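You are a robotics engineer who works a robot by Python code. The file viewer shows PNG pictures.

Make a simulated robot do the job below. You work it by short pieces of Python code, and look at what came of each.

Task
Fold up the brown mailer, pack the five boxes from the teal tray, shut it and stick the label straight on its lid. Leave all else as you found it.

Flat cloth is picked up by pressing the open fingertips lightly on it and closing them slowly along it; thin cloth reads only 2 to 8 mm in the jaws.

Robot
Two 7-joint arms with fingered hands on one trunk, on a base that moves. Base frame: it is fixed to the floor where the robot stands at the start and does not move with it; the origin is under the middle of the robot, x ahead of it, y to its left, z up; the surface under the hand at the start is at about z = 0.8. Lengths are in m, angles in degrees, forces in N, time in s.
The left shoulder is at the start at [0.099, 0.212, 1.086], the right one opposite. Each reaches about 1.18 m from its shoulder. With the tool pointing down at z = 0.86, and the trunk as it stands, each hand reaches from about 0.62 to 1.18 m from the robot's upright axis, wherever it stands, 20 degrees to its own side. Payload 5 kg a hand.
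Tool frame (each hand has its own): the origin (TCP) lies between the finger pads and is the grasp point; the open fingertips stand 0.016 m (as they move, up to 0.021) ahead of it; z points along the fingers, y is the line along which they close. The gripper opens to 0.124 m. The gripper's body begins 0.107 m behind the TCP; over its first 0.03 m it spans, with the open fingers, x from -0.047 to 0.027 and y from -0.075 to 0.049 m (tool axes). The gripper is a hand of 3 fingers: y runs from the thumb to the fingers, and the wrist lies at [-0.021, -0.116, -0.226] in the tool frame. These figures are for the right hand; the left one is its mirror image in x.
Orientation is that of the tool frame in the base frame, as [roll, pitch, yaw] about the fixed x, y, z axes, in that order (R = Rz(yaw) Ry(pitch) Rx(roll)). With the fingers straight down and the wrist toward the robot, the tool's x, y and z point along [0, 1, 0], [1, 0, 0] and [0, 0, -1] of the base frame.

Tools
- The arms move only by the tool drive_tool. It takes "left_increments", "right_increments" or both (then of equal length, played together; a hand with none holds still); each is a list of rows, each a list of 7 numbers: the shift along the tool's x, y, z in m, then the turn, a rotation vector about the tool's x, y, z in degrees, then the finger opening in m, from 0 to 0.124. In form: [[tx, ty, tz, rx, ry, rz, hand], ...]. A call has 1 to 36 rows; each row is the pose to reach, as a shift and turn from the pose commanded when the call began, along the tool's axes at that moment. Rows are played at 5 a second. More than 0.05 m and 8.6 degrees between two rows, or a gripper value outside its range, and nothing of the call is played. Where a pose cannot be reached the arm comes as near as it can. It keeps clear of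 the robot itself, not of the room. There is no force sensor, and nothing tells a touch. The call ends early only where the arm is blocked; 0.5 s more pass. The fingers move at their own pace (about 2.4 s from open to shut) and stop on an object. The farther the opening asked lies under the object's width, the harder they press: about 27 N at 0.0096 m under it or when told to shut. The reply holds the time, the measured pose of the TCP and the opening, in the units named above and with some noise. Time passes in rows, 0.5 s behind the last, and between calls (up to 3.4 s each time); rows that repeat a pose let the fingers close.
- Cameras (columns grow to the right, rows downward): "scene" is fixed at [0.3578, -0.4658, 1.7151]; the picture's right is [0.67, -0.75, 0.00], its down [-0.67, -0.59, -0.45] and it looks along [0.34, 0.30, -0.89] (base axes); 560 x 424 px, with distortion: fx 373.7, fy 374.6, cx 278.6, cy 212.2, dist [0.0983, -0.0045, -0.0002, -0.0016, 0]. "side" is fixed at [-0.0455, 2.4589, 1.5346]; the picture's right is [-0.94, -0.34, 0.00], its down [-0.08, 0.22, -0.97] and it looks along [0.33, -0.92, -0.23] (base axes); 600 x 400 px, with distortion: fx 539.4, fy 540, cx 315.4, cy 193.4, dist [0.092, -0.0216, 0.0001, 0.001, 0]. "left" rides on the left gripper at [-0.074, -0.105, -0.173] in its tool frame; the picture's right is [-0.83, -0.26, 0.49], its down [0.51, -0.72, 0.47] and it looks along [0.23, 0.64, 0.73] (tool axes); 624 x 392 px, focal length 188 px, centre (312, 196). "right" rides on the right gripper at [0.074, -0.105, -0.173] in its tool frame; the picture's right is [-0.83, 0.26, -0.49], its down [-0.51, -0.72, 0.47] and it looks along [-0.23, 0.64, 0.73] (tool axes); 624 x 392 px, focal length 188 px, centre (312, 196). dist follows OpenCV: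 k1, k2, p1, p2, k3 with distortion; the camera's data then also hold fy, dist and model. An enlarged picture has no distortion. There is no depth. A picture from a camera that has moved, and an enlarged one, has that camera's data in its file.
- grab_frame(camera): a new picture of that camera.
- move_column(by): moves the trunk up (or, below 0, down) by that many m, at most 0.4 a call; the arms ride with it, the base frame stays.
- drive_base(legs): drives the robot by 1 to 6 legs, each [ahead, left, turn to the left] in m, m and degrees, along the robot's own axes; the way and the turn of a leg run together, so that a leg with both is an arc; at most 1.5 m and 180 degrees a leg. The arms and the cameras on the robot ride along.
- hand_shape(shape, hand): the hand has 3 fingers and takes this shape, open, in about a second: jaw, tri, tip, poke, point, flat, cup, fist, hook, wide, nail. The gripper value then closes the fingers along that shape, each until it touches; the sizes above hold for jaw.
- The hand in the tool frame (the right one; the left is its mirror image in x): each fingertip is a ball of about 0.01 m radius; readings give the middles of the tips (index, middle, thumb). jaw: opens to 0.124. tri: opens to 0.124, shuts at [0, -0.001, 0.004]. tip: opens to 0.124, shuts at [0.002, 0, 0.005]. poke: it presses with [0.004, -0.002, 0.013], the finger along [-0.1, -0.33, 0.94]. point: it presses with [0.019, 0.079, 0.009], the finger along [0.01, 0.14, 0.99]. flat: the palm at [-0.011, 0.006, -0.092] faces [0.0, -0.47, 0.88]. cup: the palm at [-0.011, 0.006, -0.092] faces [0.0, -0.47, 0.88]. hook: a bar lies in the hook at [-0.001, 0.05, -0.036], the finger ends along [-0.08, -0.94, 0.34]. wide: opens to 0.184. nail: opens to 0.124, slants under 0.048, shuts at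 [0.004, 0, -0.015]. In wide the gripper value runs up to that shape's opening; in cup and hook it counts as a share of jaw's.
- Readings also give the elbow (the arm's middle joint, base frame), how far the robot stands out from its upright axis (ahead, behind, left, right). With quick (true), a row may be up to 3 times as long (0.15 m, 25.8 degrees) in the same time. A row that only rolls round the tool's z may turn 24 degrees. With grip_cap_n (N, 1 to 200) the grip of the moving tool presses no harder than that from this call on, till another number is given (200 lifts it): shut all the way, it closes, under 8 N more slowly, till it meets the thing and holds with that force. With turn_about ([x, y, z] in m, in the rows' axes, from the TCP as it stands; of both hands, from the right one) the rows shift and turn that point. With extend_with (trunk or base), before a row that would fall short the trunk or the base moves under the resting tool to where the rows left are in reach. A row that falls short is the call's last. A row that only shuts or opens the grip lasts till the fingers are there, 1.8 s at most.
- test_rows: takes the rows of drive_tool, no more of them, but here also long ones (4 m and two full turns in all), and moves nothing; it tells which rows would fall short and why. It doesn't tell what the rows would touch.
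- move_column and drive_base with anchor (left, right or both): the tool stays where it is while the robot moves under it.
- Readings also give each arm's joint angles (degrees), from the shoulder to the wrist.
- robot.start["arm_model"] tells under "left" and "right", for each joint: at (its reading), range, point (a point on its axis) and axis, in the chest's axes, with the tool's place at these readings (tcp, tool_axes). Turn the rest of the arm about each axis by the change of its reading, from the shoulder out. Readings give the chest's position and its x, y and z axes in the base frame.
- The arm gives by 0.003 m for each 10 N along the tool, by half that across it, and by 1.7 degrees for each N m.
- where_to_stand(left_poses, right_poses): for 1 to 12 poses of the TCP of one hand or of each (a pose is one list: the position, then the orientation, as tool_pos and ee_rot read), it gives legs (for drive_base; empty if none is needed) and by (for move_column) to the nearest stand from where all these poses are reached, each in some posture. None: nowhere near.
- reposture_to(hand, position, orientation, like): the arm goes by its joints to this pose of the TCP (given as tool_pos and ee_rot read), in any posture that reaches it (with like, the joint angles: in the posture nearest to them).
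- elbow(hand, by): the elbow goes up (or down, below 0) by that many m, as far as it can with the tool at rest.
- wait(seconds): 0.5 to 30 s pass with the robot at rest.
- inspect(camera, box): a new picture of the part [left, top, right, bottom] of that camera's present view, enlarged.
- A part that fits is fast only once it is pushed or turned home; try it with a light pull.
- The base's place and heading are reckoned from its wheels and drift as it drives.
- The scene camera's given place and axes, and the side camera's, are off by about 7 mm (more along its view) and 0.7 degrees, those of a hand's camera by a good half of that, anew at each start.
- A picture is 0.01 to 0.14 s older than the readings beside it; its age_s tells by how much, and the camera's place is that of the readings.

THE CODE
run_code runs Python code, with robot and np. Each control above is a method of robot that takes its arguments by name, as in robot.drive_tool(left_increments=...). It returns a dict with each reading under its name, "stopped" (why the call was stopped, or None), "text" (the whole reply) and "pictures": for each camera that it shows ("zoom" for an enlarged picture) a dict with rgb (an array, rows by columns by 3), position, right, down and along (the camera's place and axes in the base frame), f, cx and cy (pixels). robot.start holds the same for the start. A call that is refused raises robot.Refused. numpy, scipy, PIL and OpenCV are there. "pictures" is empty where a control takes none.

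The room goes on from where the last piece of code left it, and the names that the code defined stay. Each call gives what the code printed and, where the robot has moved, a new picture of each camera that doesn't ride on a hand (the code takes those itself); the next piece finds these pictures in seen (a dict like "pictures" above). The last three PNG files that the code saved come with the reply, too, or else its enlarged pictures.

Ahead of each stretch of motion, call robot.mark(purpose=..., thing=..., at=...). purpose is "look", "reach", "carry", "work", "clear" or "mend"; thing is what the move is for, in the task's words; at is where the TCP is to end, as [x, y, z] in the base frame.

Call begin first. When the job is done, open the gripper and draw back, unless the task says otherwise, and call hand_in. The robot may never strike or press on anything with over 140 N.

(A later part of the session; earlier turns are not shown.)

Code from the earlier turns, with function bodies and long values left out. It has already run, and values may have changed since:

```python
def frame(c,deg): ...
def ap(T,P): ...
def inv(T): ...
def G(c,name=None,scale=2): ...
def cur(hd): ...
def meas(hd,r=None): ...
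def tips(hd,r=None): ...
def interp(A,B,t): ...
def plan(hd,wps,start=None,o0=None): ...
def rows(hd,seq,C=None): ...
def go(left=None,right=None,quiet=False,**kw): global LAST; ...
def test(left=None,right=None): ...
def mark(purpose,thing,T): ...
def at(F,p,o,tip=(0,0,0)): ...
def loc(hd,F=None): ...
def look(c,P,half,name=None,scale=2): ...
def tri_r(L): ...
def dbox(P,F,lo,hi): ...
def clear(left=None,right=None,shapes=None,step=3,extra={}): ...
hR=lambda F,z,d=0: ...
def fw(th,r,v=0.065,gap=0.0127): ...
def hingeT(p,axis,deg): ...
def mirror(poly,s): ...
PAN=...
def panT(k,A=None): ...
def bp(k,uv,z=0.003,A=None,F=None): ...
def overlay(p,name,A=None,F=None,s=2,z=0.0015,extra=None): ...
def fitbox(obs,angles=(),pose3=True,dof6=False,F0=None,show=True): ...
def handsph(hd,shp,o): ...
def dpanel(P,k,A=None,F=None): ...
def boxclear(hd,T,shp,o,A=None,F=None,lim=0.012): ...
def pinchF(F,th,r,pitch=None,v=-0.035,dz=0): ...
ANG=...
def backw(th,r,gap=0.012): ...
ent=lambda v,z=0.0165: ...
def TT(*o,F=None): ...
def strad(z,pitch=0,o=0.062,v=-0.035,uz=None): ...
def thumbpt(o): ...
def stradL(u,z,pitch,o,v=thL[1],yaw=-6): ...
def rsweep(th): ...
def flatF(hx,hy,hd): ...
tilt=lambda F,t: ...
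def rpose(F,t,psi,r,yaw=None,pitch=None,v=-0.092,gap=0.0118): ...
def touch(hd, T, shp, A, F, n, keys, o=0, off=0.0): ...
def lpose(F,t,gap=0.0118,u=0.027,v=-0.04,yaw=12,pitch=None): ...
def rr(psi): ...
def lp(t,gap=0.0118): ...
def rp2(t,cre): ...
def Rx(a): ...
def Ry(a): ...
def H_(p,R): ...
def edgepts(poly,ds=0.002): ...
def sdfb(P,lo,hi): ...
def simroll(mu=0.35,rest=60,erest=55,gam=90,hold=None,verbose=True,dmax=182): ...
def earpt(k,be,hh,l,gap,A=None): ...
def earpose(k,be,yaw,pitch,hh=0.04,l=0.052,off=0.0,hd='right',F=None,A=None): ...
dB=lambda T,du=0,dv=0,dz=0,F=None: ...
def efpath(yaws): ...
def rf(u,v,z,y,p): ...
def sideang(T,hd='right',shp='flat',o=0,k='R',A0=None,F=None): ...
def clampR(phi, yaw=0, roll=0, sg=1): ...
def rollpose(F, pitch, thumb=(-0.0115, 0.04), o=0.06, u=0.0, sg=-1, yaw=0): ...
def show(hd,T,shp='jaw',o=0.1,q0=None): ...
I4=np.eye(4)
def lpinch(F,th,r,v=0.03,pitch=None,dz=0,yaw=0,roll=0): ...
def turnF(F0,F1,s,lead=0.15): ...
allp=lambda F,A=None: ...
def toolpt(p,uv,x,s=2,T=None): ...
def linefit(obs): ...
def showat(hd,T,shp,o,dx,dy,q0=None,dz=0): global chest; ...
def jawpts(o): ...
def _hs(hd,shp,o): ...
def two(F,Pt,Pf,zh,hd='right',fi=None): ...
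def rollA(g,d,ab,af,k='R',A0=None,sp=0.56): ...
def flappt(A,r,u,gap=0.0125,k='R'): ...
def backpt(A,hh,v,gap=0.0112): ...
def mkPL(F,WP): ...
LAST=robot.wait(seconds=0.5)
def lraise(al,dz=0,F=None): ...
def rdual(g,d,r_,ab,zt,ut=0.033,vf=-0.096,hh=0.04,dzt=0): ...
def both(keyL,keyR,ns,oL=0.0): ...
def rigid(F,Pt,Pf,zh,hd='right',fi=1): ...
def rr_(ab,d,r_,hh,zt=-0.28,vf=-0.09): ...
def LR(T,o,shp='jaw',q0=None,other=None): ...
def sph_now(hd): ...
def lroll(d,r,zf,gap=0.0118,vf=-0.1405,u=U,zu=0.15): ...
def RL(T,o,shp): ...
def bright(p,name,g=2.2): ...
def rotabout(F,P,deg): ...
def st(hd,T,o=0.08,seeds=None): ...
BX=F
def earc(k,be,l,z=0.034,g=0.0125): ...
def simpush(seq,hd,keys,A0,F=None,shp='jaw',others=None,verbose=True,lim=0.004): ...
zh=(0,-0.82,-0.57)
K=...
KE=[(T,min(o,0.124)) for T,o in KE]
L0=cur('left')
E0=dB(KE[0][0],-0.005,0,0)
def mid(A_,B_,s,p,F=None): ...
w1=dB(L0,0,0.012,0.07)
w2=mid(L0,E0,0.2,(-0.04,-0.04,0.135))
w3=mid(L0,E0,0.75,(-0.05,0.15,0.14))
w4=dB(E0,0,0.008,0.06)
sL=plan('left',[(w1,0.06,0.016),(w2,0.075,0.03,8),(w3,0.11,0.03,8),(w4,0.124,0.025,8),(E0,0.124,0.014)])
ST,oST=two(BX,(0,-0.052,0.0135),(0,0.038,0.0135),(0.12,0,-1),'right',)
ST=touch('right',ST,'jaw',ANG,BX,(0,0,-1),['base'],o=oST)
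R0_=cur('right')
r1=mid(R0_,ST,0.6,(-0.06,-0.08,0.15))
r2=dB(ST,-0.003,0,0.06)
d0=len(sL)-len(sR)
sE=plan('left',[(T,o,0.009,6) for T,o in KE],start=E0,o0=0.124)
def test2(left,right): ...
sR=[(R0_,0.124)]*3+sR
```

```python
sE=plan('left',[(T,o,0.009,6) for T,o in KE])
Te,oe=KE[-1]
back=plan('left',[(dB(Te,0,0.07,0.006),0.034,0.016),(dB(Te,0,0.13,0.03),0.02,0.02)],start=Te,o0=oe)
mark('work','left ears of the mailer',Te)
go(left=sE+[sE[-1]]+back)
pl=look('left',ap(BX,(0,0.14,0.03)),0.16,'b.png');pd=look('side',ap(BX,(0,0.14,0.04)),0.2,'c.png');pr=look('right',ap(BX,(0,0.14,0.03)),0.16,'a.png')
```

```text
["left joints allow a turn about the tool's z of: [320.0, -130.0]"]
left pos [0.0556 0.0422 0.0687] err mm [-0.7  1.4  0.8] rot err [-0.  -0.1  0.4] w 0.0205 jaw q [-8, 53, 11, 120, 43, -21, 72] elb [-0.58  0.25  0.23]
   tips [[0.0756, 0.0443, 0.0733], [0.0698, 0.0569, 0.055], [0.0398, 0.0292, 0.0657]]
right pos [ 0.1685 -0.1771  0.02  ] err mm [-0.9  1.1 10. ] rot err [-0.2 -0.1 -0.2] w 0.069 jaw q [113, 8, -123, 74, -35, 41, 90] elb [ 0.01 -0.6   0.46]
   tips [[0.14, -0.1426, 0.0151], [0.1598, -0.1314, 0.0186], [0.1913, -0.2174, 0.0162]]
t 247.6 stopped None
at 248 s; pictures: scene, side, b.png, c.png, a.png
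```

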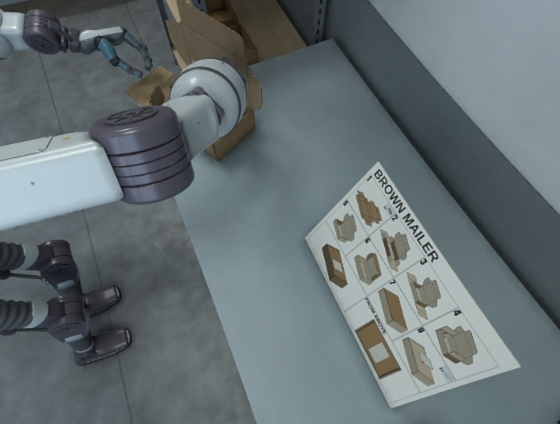

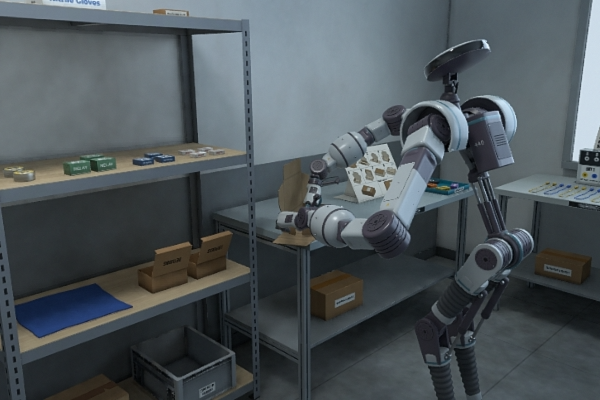

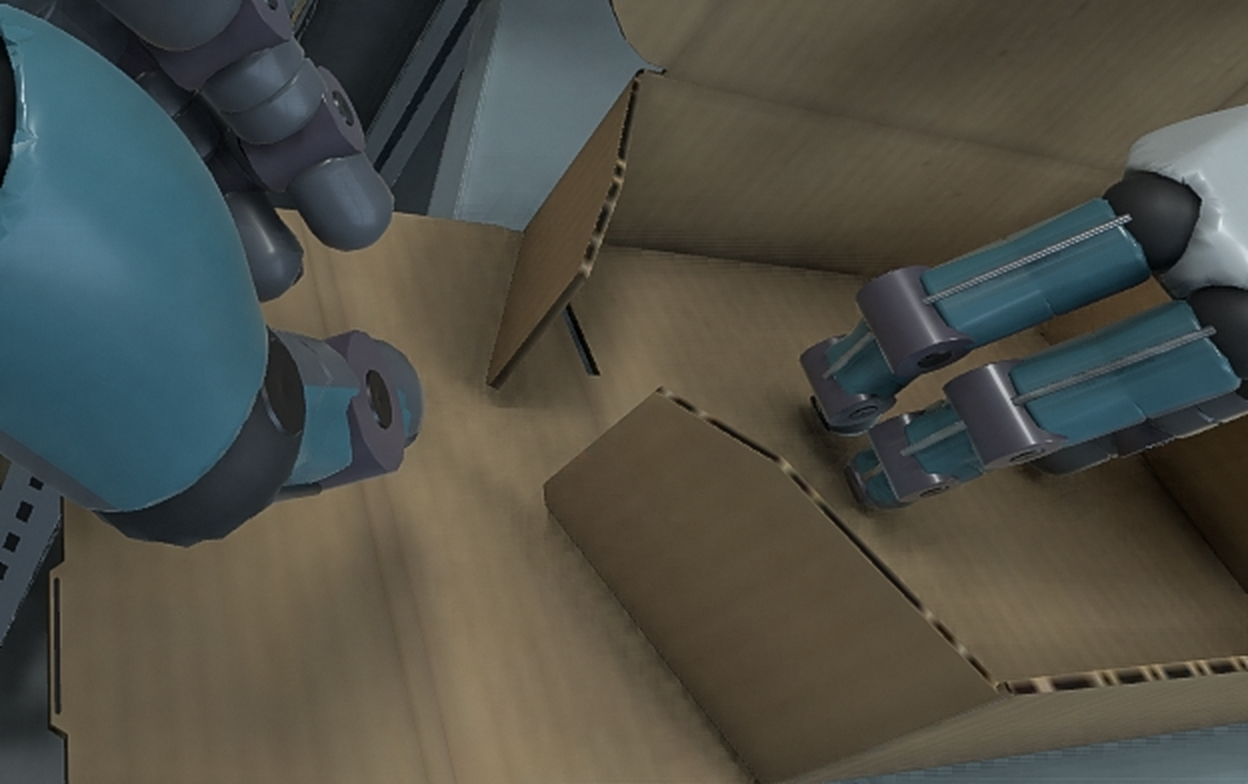

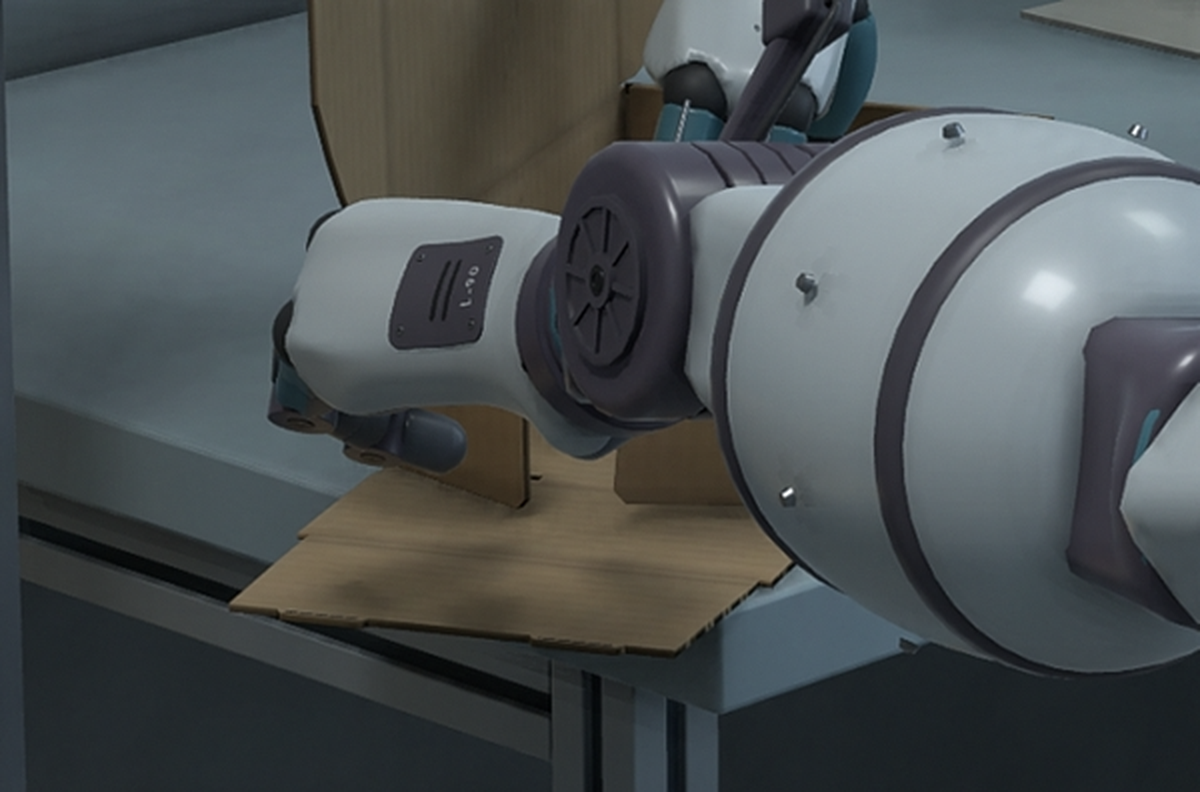

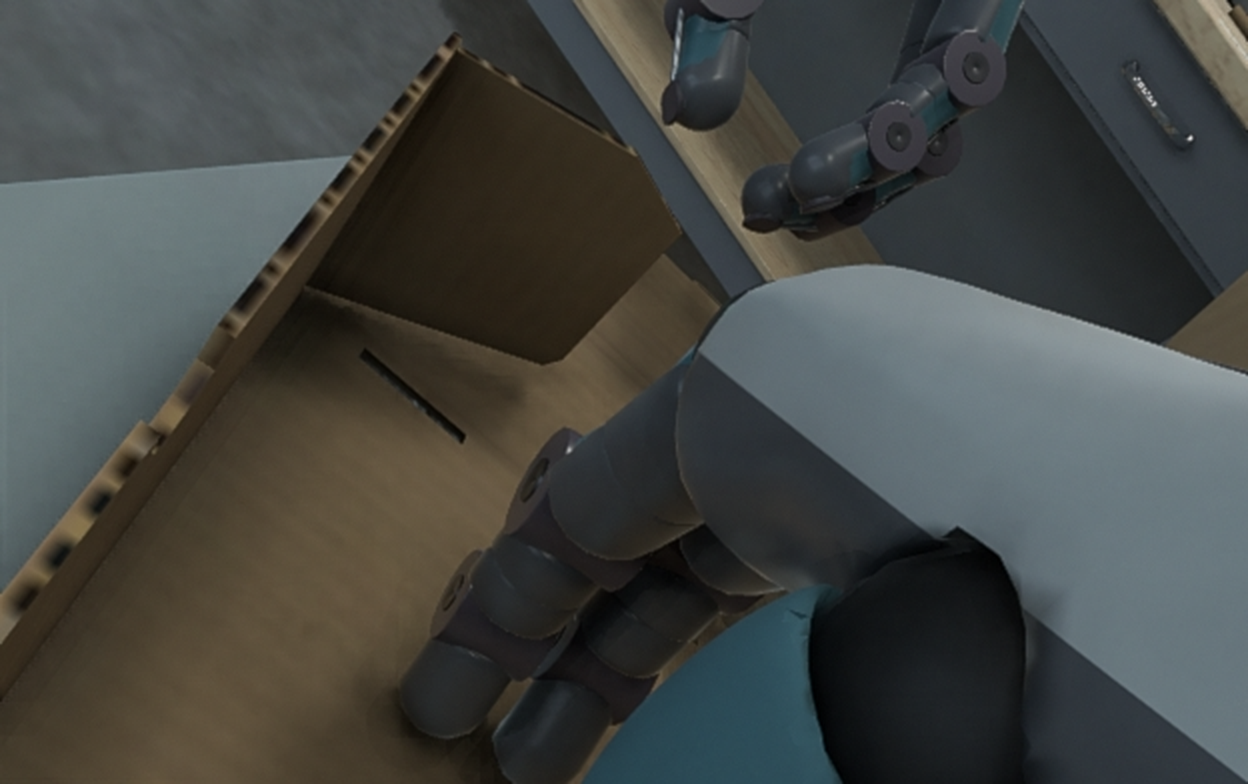

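```python
ANG.update({'efL':62,'ebL':62})
obs=[('efL',(-0.136,0.202,0.0015),pl,(660,389),2),('efL',(-0.149,0.176,0.0015),pl,(782,461),2),('efL',(-0.088,0.202,0.0),pl,(545,486),2),('front',(-0.154,0.126,0.0015),pl,(1003,688),2),
('ebL',(0.137,0.202,0.0015),pl,(585,272),2),('ebL',(0.088,0.202,0.0015),pl,(492,386),2),('back',(0.155,0.126,0.0015),pl,(640,72),2),('base',(0.027,0.1218),pl,(596,374),2),
('efL',(-0.136,0.202,0.0015),pr,(680,229),2),('efL',(-0.149,0.176,0.0015),pr,(634,151),2),('front',(-0.154,0.126,0.0015),pr,(455,38),2),('base',(-0.06,0.1218),pr,(364,353),2),('base',(-0.027,0.1218),pr,(463,439),2),
('innerL',(0.0755,0.279),pd,(230,604),2),('innerL',(-0.0755,0.279),pd,(677,652),2),('ebL',(0.088,0.202,0.0015),pd,(526,502),2),('efL',(-0.088,0.202,0.0015),pd,(616,493),2)]
F,A=fitbox(obs,('efL','ebL','front','back'))
print(bp('efL',(-0.115,0.202),0.0015,A,I4),bp('ebL',(0.115,0.202),0.0015,A,I4),bp('efL',(-0.085,0.199),0.0015,A,I4),bp('ebL',(0.085,0.199),0.0015,A,I4))
print(TT((pl,(660,389),2),(pr,(680,229),2),F=F),TT((pl,(492,386),2),(pd,(526,502),2),F=F))
```

```text
pose [ 0.1686 -0.1739 -0.    ] [-0.  -0.  26.3] {'efL': np.float64(60.6), 'ebL': np.float64(58.4), 'front': np.float64(85.1), 'back': np.float64(91.0)} res mm [1.5 1.4 1.5 1.9 0.4 1.1 2.7 2.9 1.2 1.1 1.3 1.6 1.7 1.3 0.4 1.9 1.7]
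[-0.018   0.1628  0.0401] [0.0148 0.1654 0.0343] [-0.018   0.1614  0.01  ] [0.0179 0.1638 0.0044]
(array([-0.0199,  0.1624,  0.0608]), 0.0013) (array([0.016 , 0.1649, 0.0072]), 0.0015)
at 248 s; pictures: none, as the robot has not moved
```

```python
BX=F;ANG.update(A)
U=-0.002;VT=0.064;zhR=(0.15,0,-1)
def hook(vf,zf,press=0.007,dz=0): return two(BX,(U,VT,0.0142-press+dz),(U,vf,zf+dz),zhR,'right')
H0,o0=hook(0.183,0.027,press=0);H0p,_=hook(0.183,0.020);H1,o1=hook(0.160,0.030);H2,o2=hook(0.136,0.038);H3,o3=hook(0.116,0.040)
print(o0,o1,o2,o3)
R0_=cur('right')
r1=dB(R0_,0,0.004,0.05);r2=mid(R0_,H0,0.5,(-0.004,0.04,0.098));r3=mid(R0_,H0,0.9,(-0.004,0.105,0.10));r4=dB(H0,0,0,0.055)
sR=plan('right',[(r1,0.08,0.018),(r2,0.095,0.02),(r3,o0,0.022),(r4,o0,0.018),(dB(H0,0,0,0.004),o0,0.014),(H0p,o0,0.005)])
n1=len(sR);sR+=plan('right',[(H1,o1,0.004,2.5),(H2,o2,0.004,2.5)],start=H0p,o0=o0)
print(n1,len(sR));A_=simpush(sR,'right',['efL','ebL'],ANG,lim=0.012)
LIX=np.array([-0.008,0.01,0.005])
def under(ch,rho=0.122,roll=-82,gap=0.0125,u=0.0):
    c=np.radians(ch);p=(u,0.128+rho*np.cos(c)+gap*np.sin(c),0.0015+rho*np.sin(c)-gap*np.cos(c))
    return at(BX,p,(8,0,roll),LIX)
U0=dB(under(0),0,0,-0.012);Upre=dB(U0,0,0.06,0.0)
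L0=cur('left')
sL=plan('left',[(mid(L0,Upre,0.5,(-0.005,0.30,0.04)),0.01,0.015),(Upre,0.0,0.015,6)])
print(len(sL),[(i,boxclear('left',T,'jaw',o,lim=0.012)) for i,(T,o) in enumerate(sL) if boxclear('left',T,'jaw',o,lim=0.012)])
clear(left=sL,right=sR);test2(sL,sR)
for ch in(-5,0,20,45,70,90): T=under(ch);print(ch,show('left',T,'jaw',0),round(float((dbox(ap(T,handsph('left','jaw',0)[0]),np.eye(4),(0,-1.4,-0.12),(0.7,0,0))-handsph('left','jaw',0)[1]).min()),3))
```

```text
0.09941371219694496 0.0782162310012299 0.05767507408921307 0.040684850075972764
17 26
0 0.071 {} {'base': 1}
1 0.075 {} {}
2 0.079 {} {}
3 0.084 {} {}
4 0.089 {} {}
5 0.095 {} {}
6 0.096 {} {}
7 0.098 {} {}
8 0.099 {} {}
9 0.099 {} {}
10 0.099 {} {}
11 0.099 {} {}
12 0.099 {} {}
13 0.099 {} {'base': 8}
14 0.099 {} {'base': 0}
15 0.099 {} {'base': -5, 'sideL': 8}
16 0.099 {} {'base': -7, 'sideL': 5}
17 0.096 {} {'base': -7, 'sideL': 7}
18 0.091 {'efL': (62, [-97, 209, -8], [9, 55, 5]), 'ebL': (61, [107, 210, -7], [-16, 55, 5])} {'base': -7, 'sideL': 10}
19 0.085 {'efL': (67, [-100, 206, -9], [9, 52, 5]), 'ebL': (66, [110, 206, -9], [-16, 52, 5])} {'base': -7}
20 0.079 {'efL': (72, [-102, 202, -10], [9, 49, 5]), 'ebL': (71, [112, 203, -10], [-16, 49, 5])} {'base': -7}
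21 0.074 {'efL': (76, [-105, 200, -10], [9, 47, 5]), 'ebL': (75, [115, 200, -10], [-16, 47, 5])} {'base': -7}
22 0.069 {'efL': (80, [-106, 198, -10], [9, 45, 5]), 'ebL': (79, [117, 198, -10], [-16, 45, 5])} {'base': -7}
23 0.065 {'efL': (84, [-108, 197, -10], [9, 42, 5]), 'ebL': (84, [118, 197, -11], [-16, 42, 5])} {'base': -7}
24 0.06 {'efL': (89, [-110, 196, -11], [9, 40, 5]), 'ebL': (88, [120, 195, -10], [-16, 40, 5])} {'base': -7}
25 0.058 {'efL': (91, [-110, 195, -10], [9, 39, 5]), 'ebL': (90, [121, 195, -10], [-16, 39, 5])} {'base': -7}
11 [(6, {'innerL': (11, (0, -14, 4))}), (7, {'innerL': (9, (0, -13, 4))})]
clear: {('left', 'table(hand)'): (0.059, 0), ('right', 'table(hand)'): (-0.004, 18)} ik err 0.0 {'left': [2, 69, -27, 95, 59, 37, 84], 'right': [82, 12, -79, 72, -61, 53, 94]}
every row is in reach
-5 [2, 60, -20, 98, 54, 27, 81] e0.000 {} 0.027
0 [0, 61, -18, 100, 55, 26, 81] e0.000 {} 0.029
20 [-5, 62, -11, 105, 57, 22, 79] e0.000 {} 0.033
45 [-7, 58, -2, 112, 59, 13, 76] e0.000 {} 0.052
70 [-3, 49, 2, 116, 55, 0, 75] e0.000 {} 0.078
90 [2, 42, 2, 118, 50, -8, 75] e0.000 {} 0.09
at 248 s; pictures: scene, side
```

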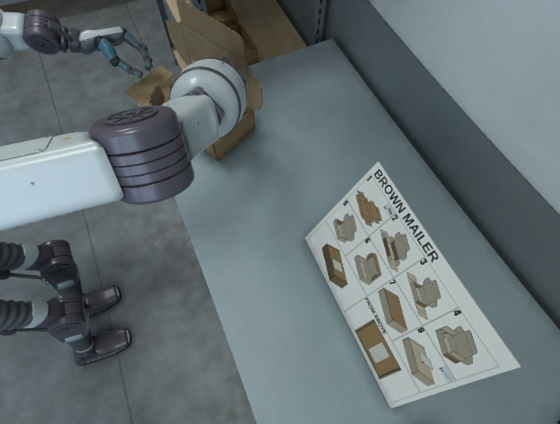

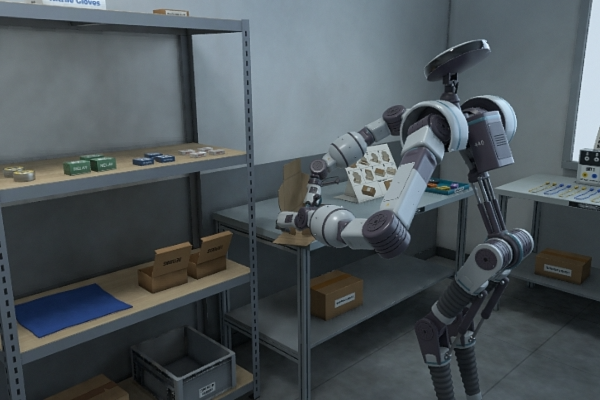

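```python
sL=plan('left',[(mid(L0,Upre,0.5,(-0.005,0.308,0.045)),0.01,0.015),(Upre,0.0,0.015,6)])
mark('reach','left ears and left flap of the mailer',H0p)
go(left=sL,right=sR[:n1])
print(loc('left'),loc('right'))
pl=look('left',ap(BX,(0,0.16,0.03)),0.14,'b.png');pr=look('right',ap(BX,(0,0.14,0.03)),0.13,'a.png');pd=look('side',ap(BX,(0,0.14,0.04)),0.2,'c.png')
```

```text
["left joints allow a turn about the tool's z of: [350.0, -50.0]", "right joints allow a turn about the tool's z of: [200.0, -360.0]"]
left pos [ 0.0191  0.104  -0.0298] err mm [-0.3  0.7  0.4] rot err [ 0.1  0.2 -0. ] w 0.0001 jaw q [-4, 64, -16, 95, 48, 32, 90] elb [-0.54  0.28  0.27]
   tips [[0.0285, 0.1046, -0.0268], [0.0217, 0.1047, -0.0445], [0.0155, 0.099, -0.0321]]
right pos [ 0.1105 -0.063   0.0251] err mm [0.4 2.5 8.3] rot err [-1.3 -1.  -0.1] w 0.0971 jaw q [112, 2, -121, 76, -34, 31, 96] elb [ 0.02 -0.55  0.46]
   tips [[0.075, -0.0144, 0.0239], [0.0962, -0.0043, 0.0284], [0.1394, -0.1146, 0.0175]]
t 252.2 stopped None
[[-0.002   0.3117 -0.0268]
 [-0.008   0.3149 -0.0445]
 [-0.0162  0.3125 -0.0321]] [[-0.0132  0.1844  0.0239]
 [ 0.0103  0.1841  0.0284]
 [ 0.      0.0661  0.0175]]
at 252 s; pictures: scene, side, b.png, a.png, c.png
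```

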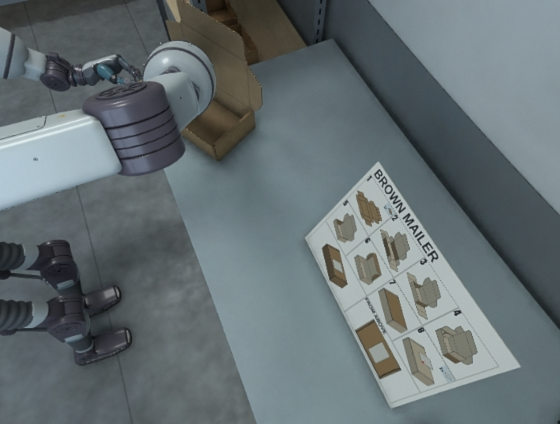

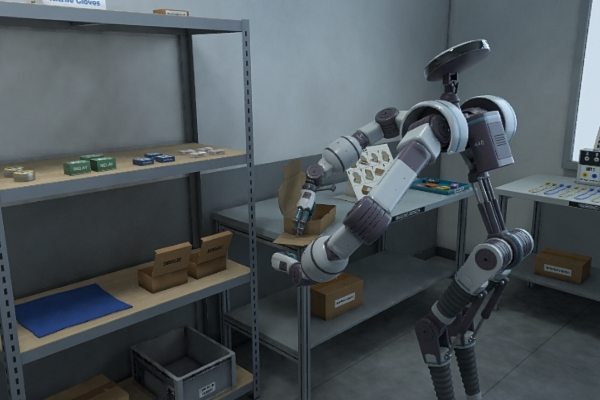

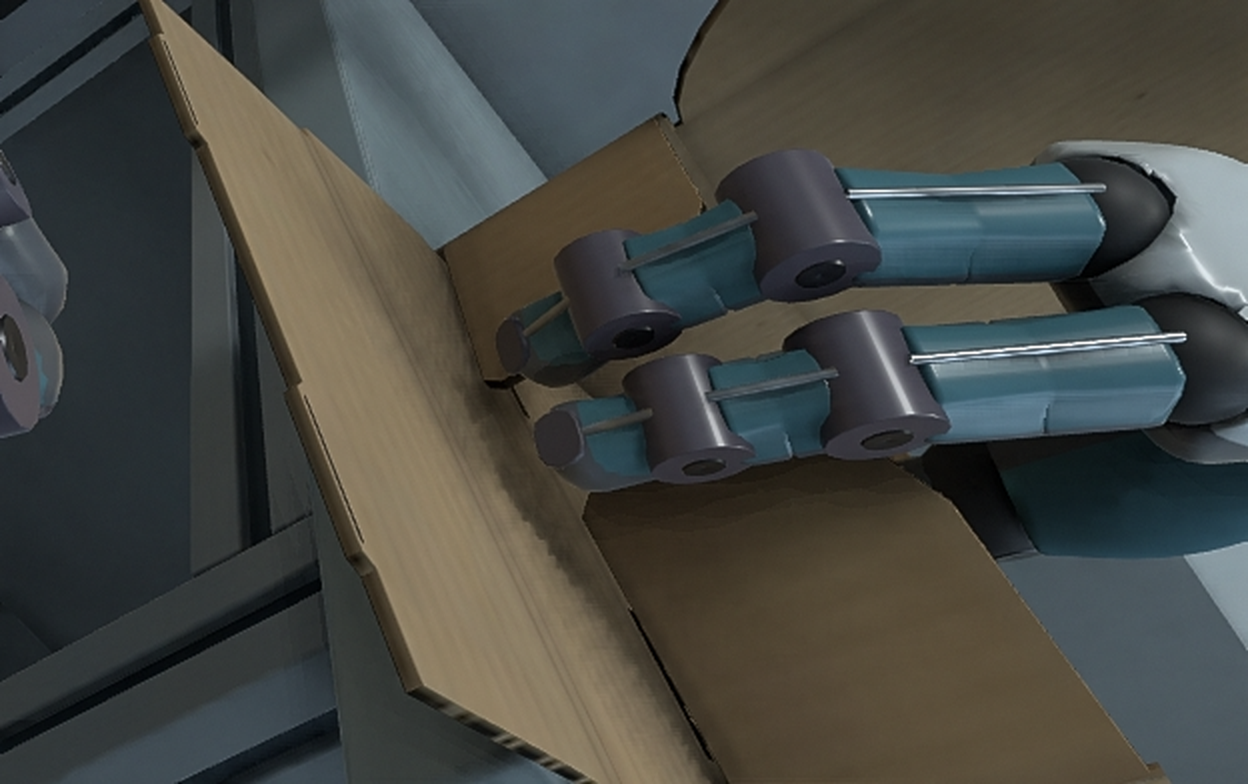

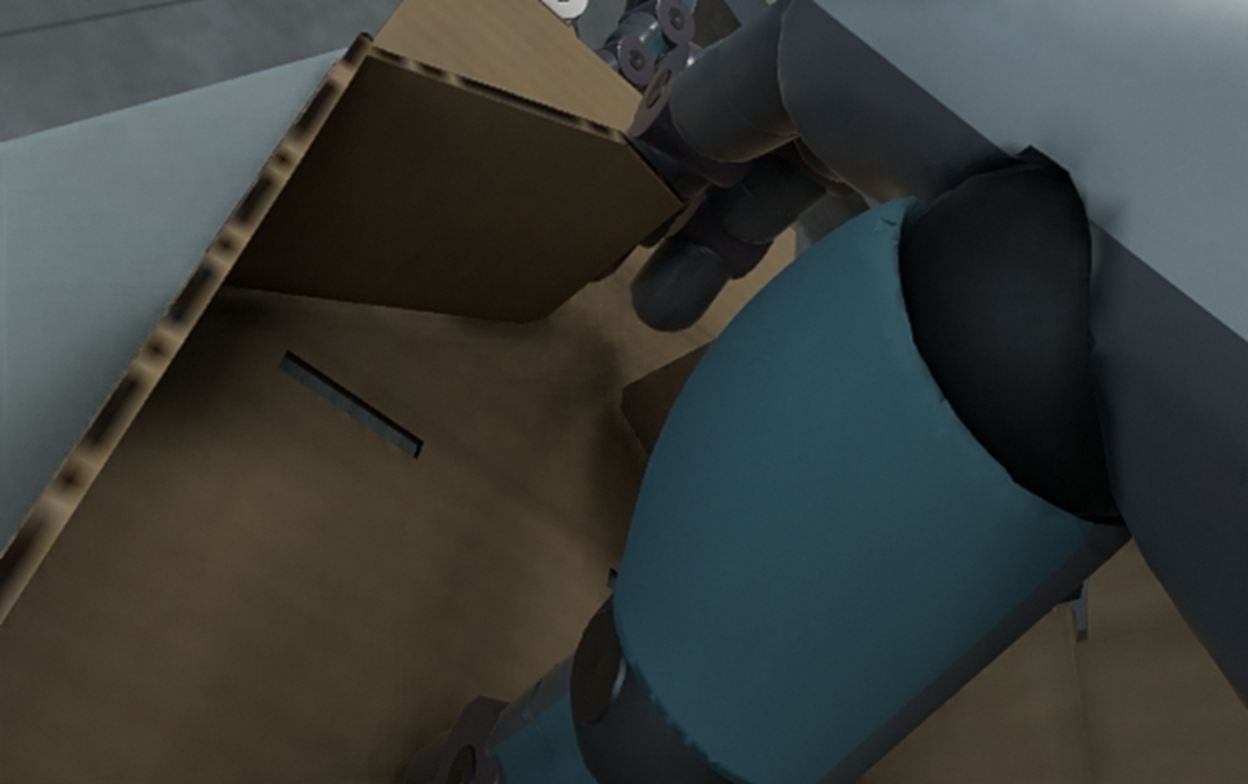

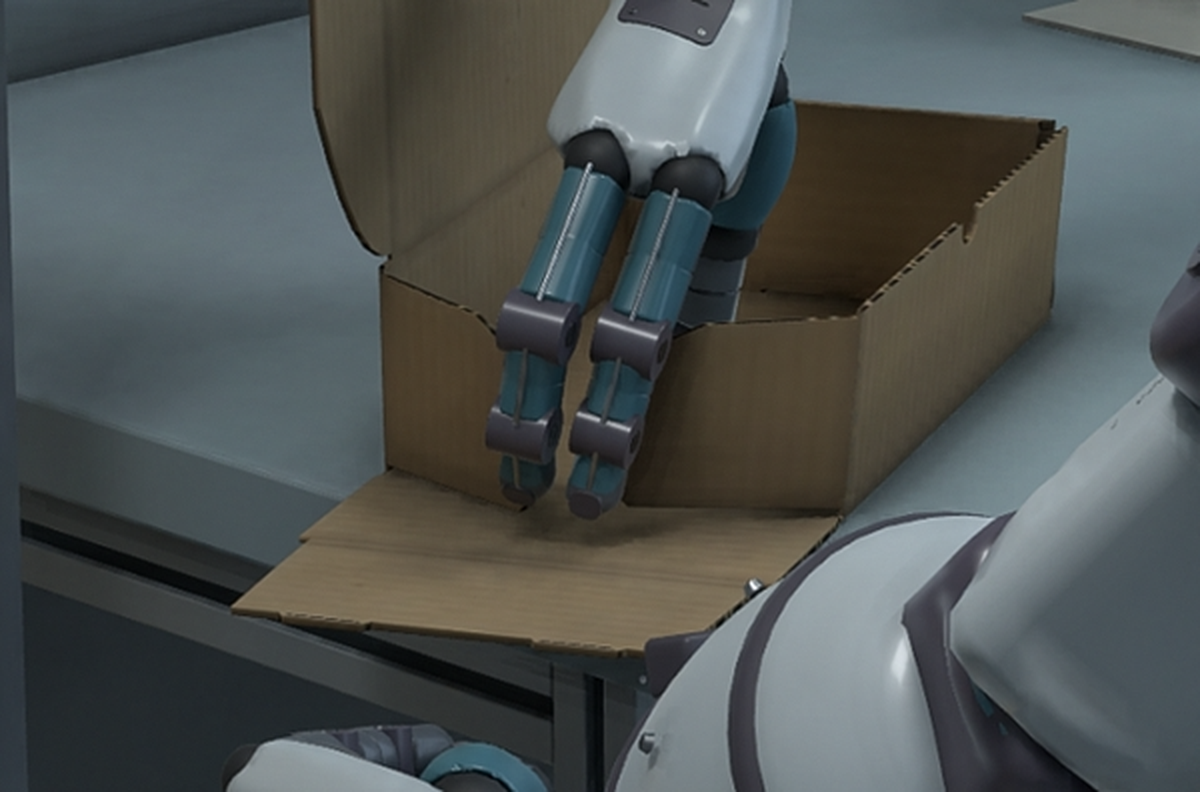

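```python
H1,o1=hook(0.160,0.030,press=0.004);H2,o2=hook(0.134,0.039,press=0.004)
sR=plan('right',[(H1,o1,0.004,2.5),(H2,o2,0.004,2.5)]);sL=plan('left',[(dB(U0,0,0.004,0),0.0,0.008)])
mark('work','left ears of the mailer',H2)
go(left=sL,right=sR)
print(loc('left'),loc('right'),LAST['right_fingertips'],o2)
pl=look('left',ap(BX,(0,0.16,0.03)),0.14,'b.png');pr=look('right',ap(BX,(0,0.12,0.03)),0.13);overlay(pr,'a.png',{**ANG,'efL':90,'ebL':90});pd=look('side',ap(BX,(0,0.14,0.04)),0.2);overlay(pd,'c.png',{**ANG,'efL':90,'ebL':90})
```

```text
["left joints allow a turn about the tool's z of: [320.0, -200.0]", "right joints allow a turn about the tool's z of: [210.0, -260.0]"]
left pos [ 0.045   0.0532 -0.0304] err mm [ 0.7  0.1 -0.2] rot err [0.1 0.2 0.1] w 0.0001 jaw q [0, 58, -17, 98, 48, 25, 86] elb [-0.53  0.26  0.23]
   tips [[0.0544, 0.0538, -0.0274], [0.0476, 0.0539, -0.0451], [0.0414, 0.0482, -0.0327]]
right pos [ 0.1229 -0.0903  0.0339] err mm [ 1.6 -2.   5.9] rot err [-1.1 -0.4  0.1] w 0.065 jaw q [100, 11, -107, 74, -28, 40, 80] elb [-0.   -0.62  0.37]
   tips [[0.0991, -0.0623, 0.041], [0.1123, -0.0395, 0.0516], [0.141, -0.1194, 0.0172]]
t 254.5 stopped None
[[-0.0013  0.2547 -0.0274]
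 [-0.0074  0.2578 -0.0451]
 [-0.0155  0.2555 -0.0327]] [[-0.0128  0.1308  0.041 ]
 [ 0.0091  0.1455  0.0516]
 [-0.0006  0.0611  0.0172]] [[0.0081, 0.0361, 0.0056], [-0.0151, 0.0525, 0.0049], [-0.0009, -0.038, 0.0029]] 0.0550328539189345
at 255 s; pictures: scene, side, b.png, a.png, c.png
```

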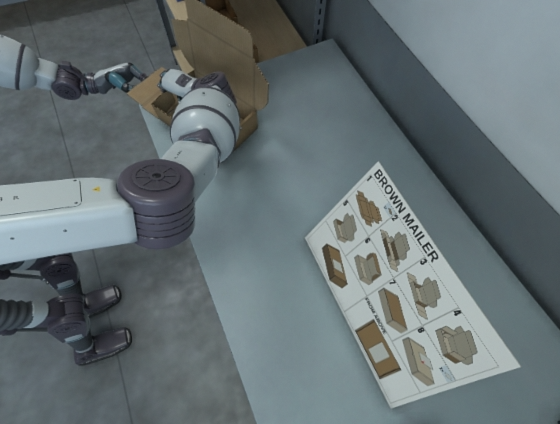

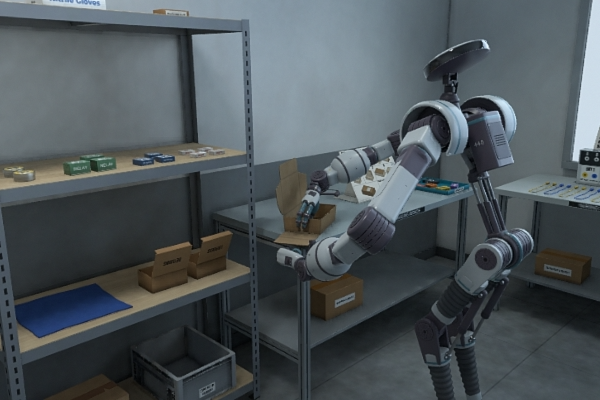

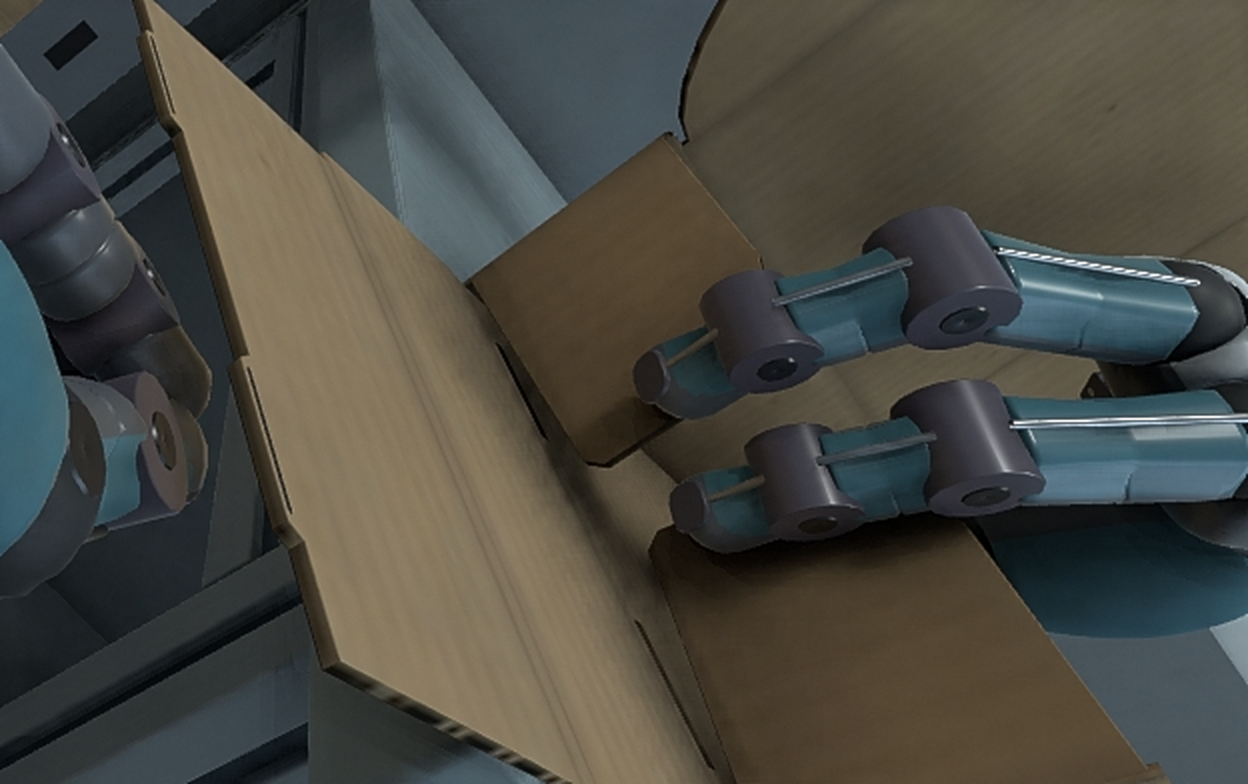

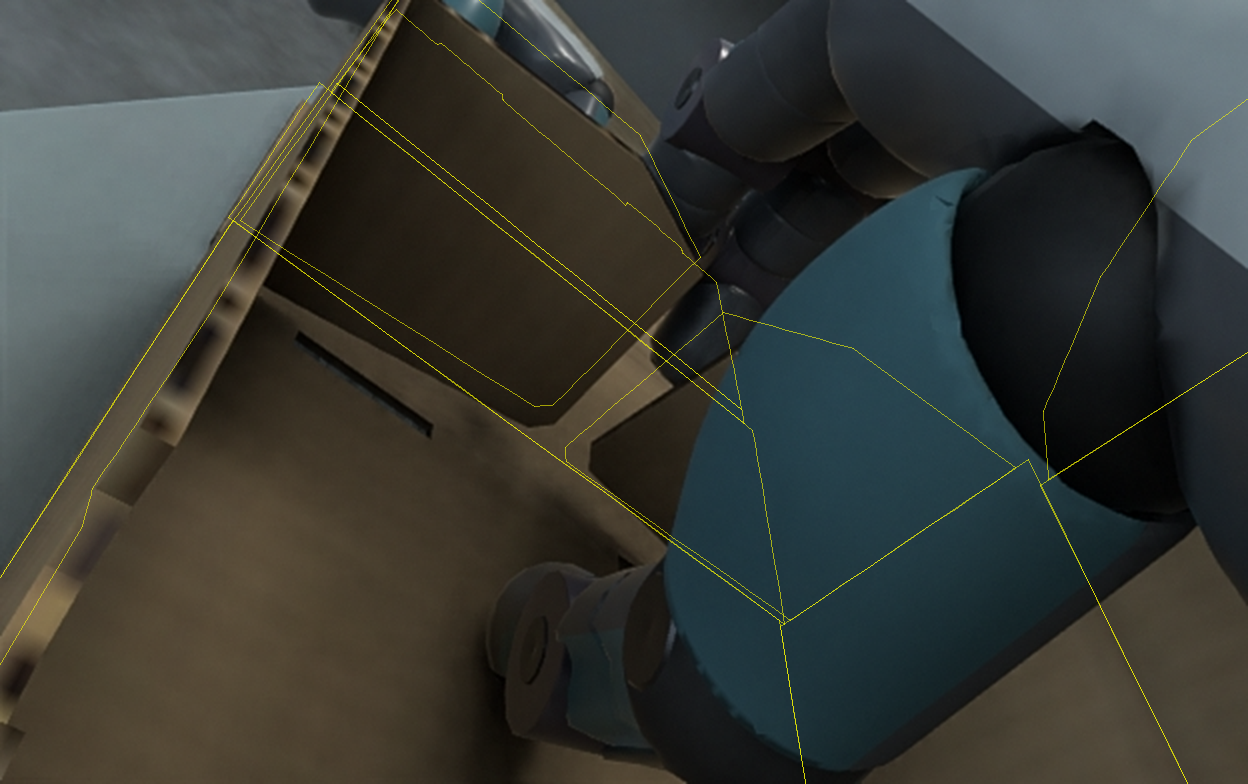

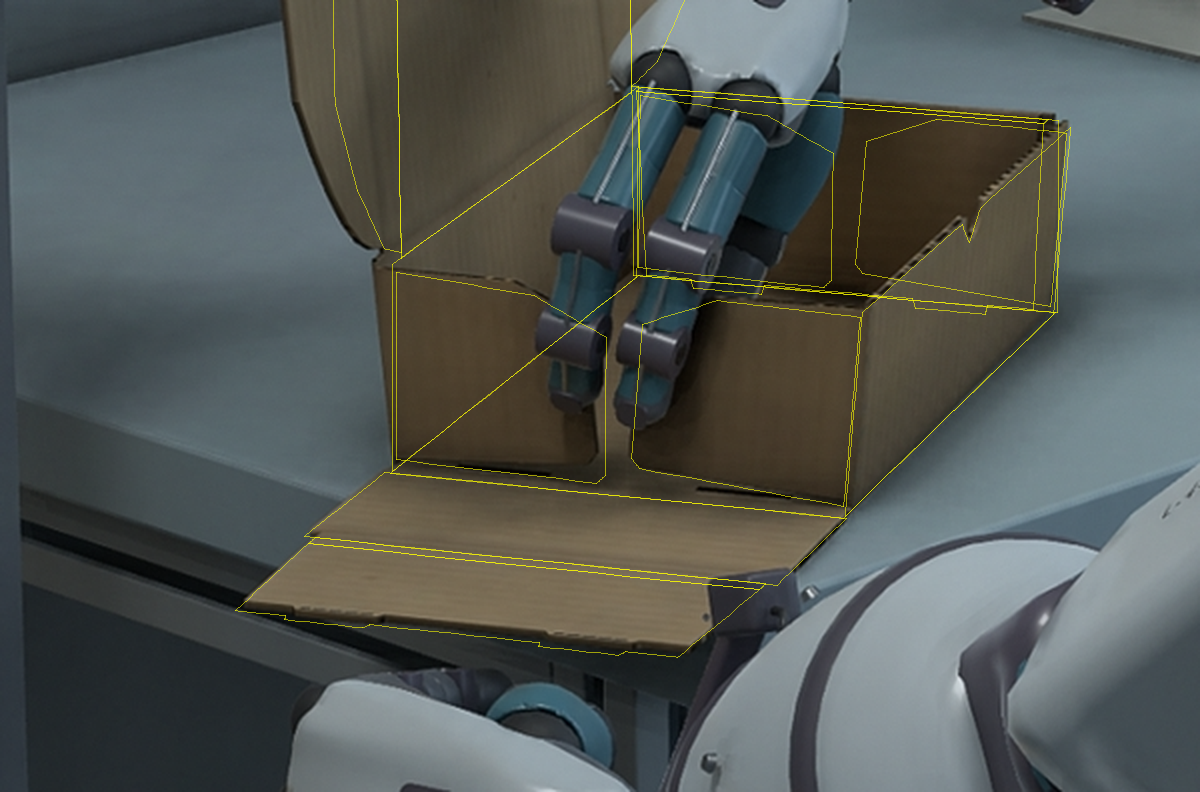

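```python
r=robot.grab_frame(camera='side');print(r['text'][:900])
ANG.update({'efL':92,'ebL':82,'back':84})
obs=[('innerL',(0.0755,0.279),pd,(238,603),2),('innerL',(-0.0755,0.279),pd,(683,647),2),('base',(-0.027,0.1218),pd,(697,489),2),('base',(0.027,0.1218),pd,(549,473),2),('back',(0.155,0.126,0.0015),pd,(376,260),2),
('innerL',(-0.0755,0.279,0.0015),pl,(330,665),2),('base',(-0.027,0.1218),pl,(637,621),2),('base',(0.027,0.1218),pl,(544,437),2),('ebL',(0.088,0.202,0.0),pl,(606,466),2),('back',(0.155,0.126,0.0015),pl,(670,135),2),('efL',(-0.085,0.199,0.0),pl,(650,553),2),
('base',(-0.06,0.1218),pr,(298,336),2),('base',(-0.027,0.1218),pr,(431,433),2),('ebL',(0.088,0.202,0.003),pr,(592,441),2),('efL',(-0.088,0.202,0.003),pr,(556,423),2)]
F,A=fitbox(obs,('efL','ebL','back'));print(loc('right',F),loc('left',F))
```

```text
taken
pose [ 0.1725 -0.1802 -0.    ] [-0.  -0.  26.5] {'efL': np.float64(91.9), 'ebL': np.float64(85.3), 'back': np.float64(85.3)} res mm [2.5 1.2 1.5 0.8 1.4 2.8 2.5 2.6 1.3 2.5 5.7 3.9 4.6 0.6 3.7]
[[-0.013   0.1383  0.041 ]
 [ 0.009   0.1528  0.0516]
 [-0.001   0.0685  0.0172]] [[-0.0011  0.262  -0.0274]
 [-0.0071  0.2652 -0.0451]
 [-0.0152  0.2629 -0.0327]]
at 255 s; pictures: none, as the robot has not moved
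```

```python
ps=look('scene',ap(BX,(0,0.05,0.05)),0.3);overlay(ps,'a.png',A,F);overlay(pl,'b.png',A,F);overlay(pr,'c.png',A,F)
print(ap(inv(BX),pr['position']),ap(inv(BX),ap(meas('right'),(0.074,-0.105,-0.173))))
```

```text
[-0.0974 -0.0586  0.13  ] [-0.0988 -0.0664  0.1403]
at 255 s; pictures: a.png, b.png, c.png
```

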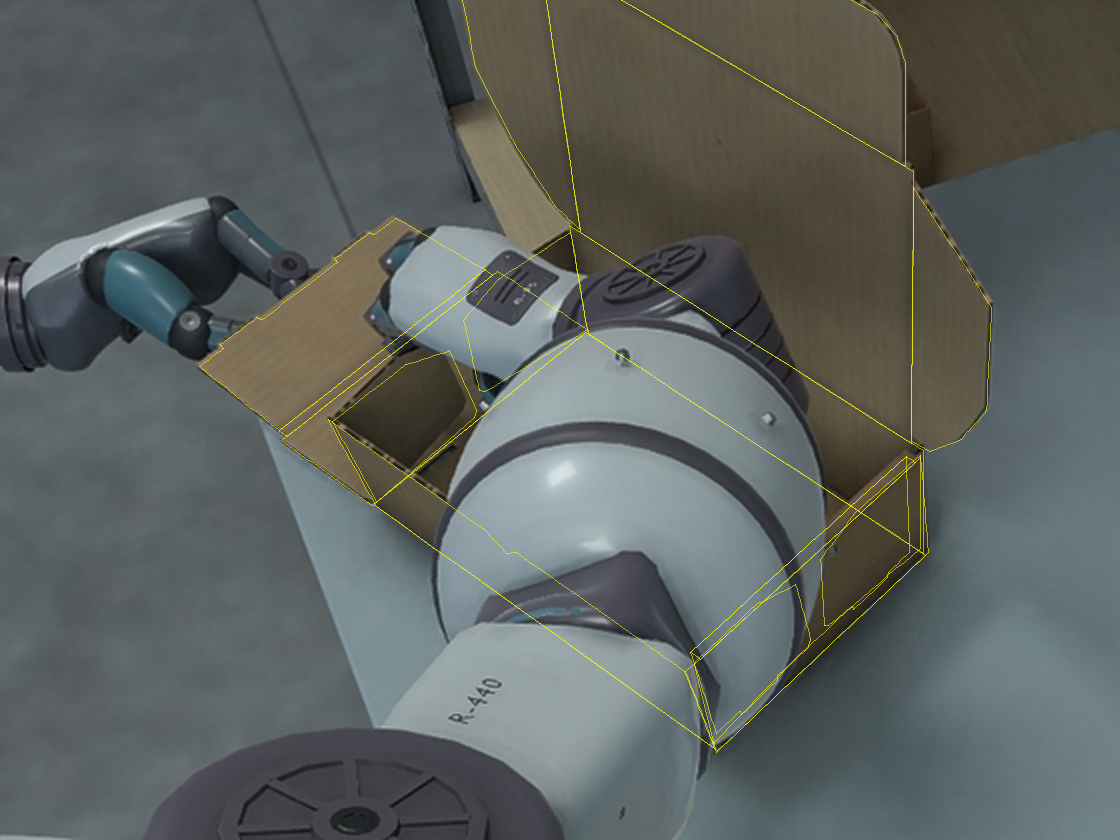

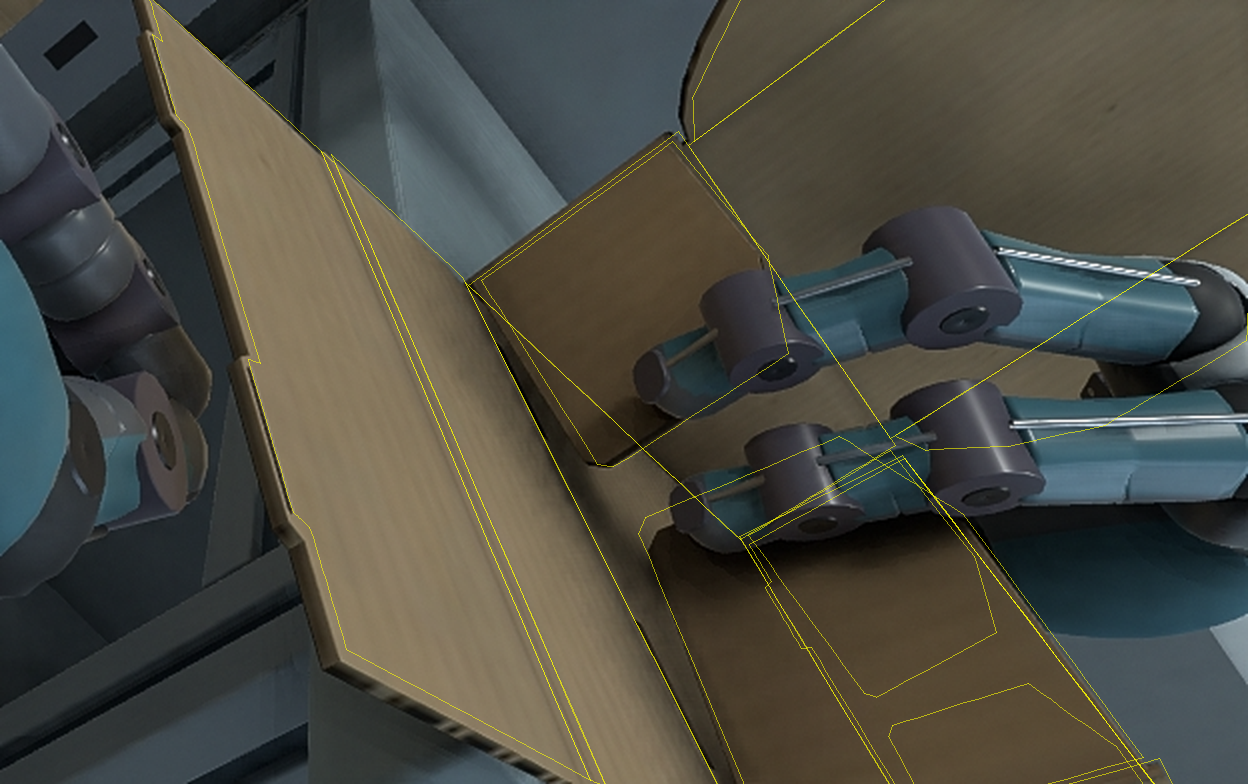

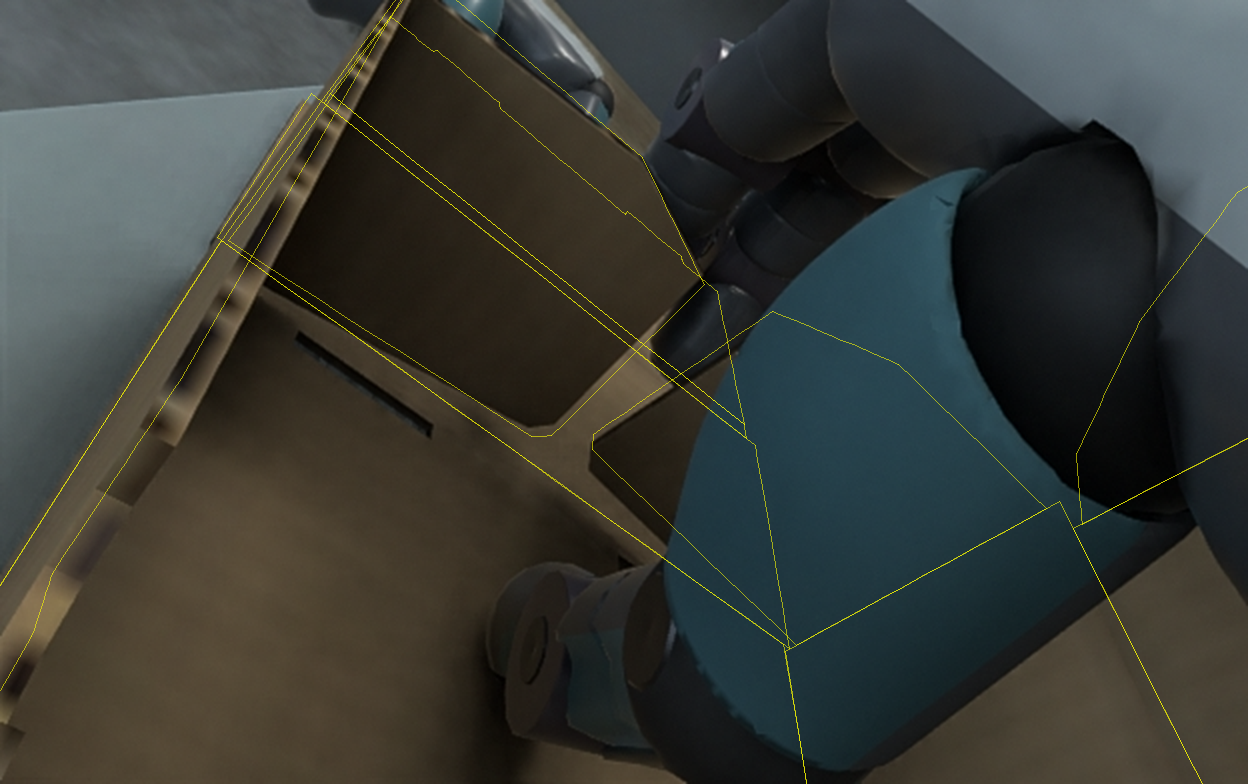

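```python
BX=frame((0.172,-0.179,0),26.5);ANG.update(A)
pl=look('left',ap(BX,(0,0.14,0.04)),0.07);overlay(pl,'b.png',extra=tips('right'))
pd=look('side',ap(BX,(0,0.14,0.04)),0.2);overlay(pd,'c.png',extra=tips('right'))
print(robot.inspect(camera='left',box=[100,100,300,230]).keys())
```

```text
dict_keys(['stopped', 'text', '3.02 times; it has an f, cx and cy of its own', 'pictures'])
at 255 s; pictures: b.png, c.png
```

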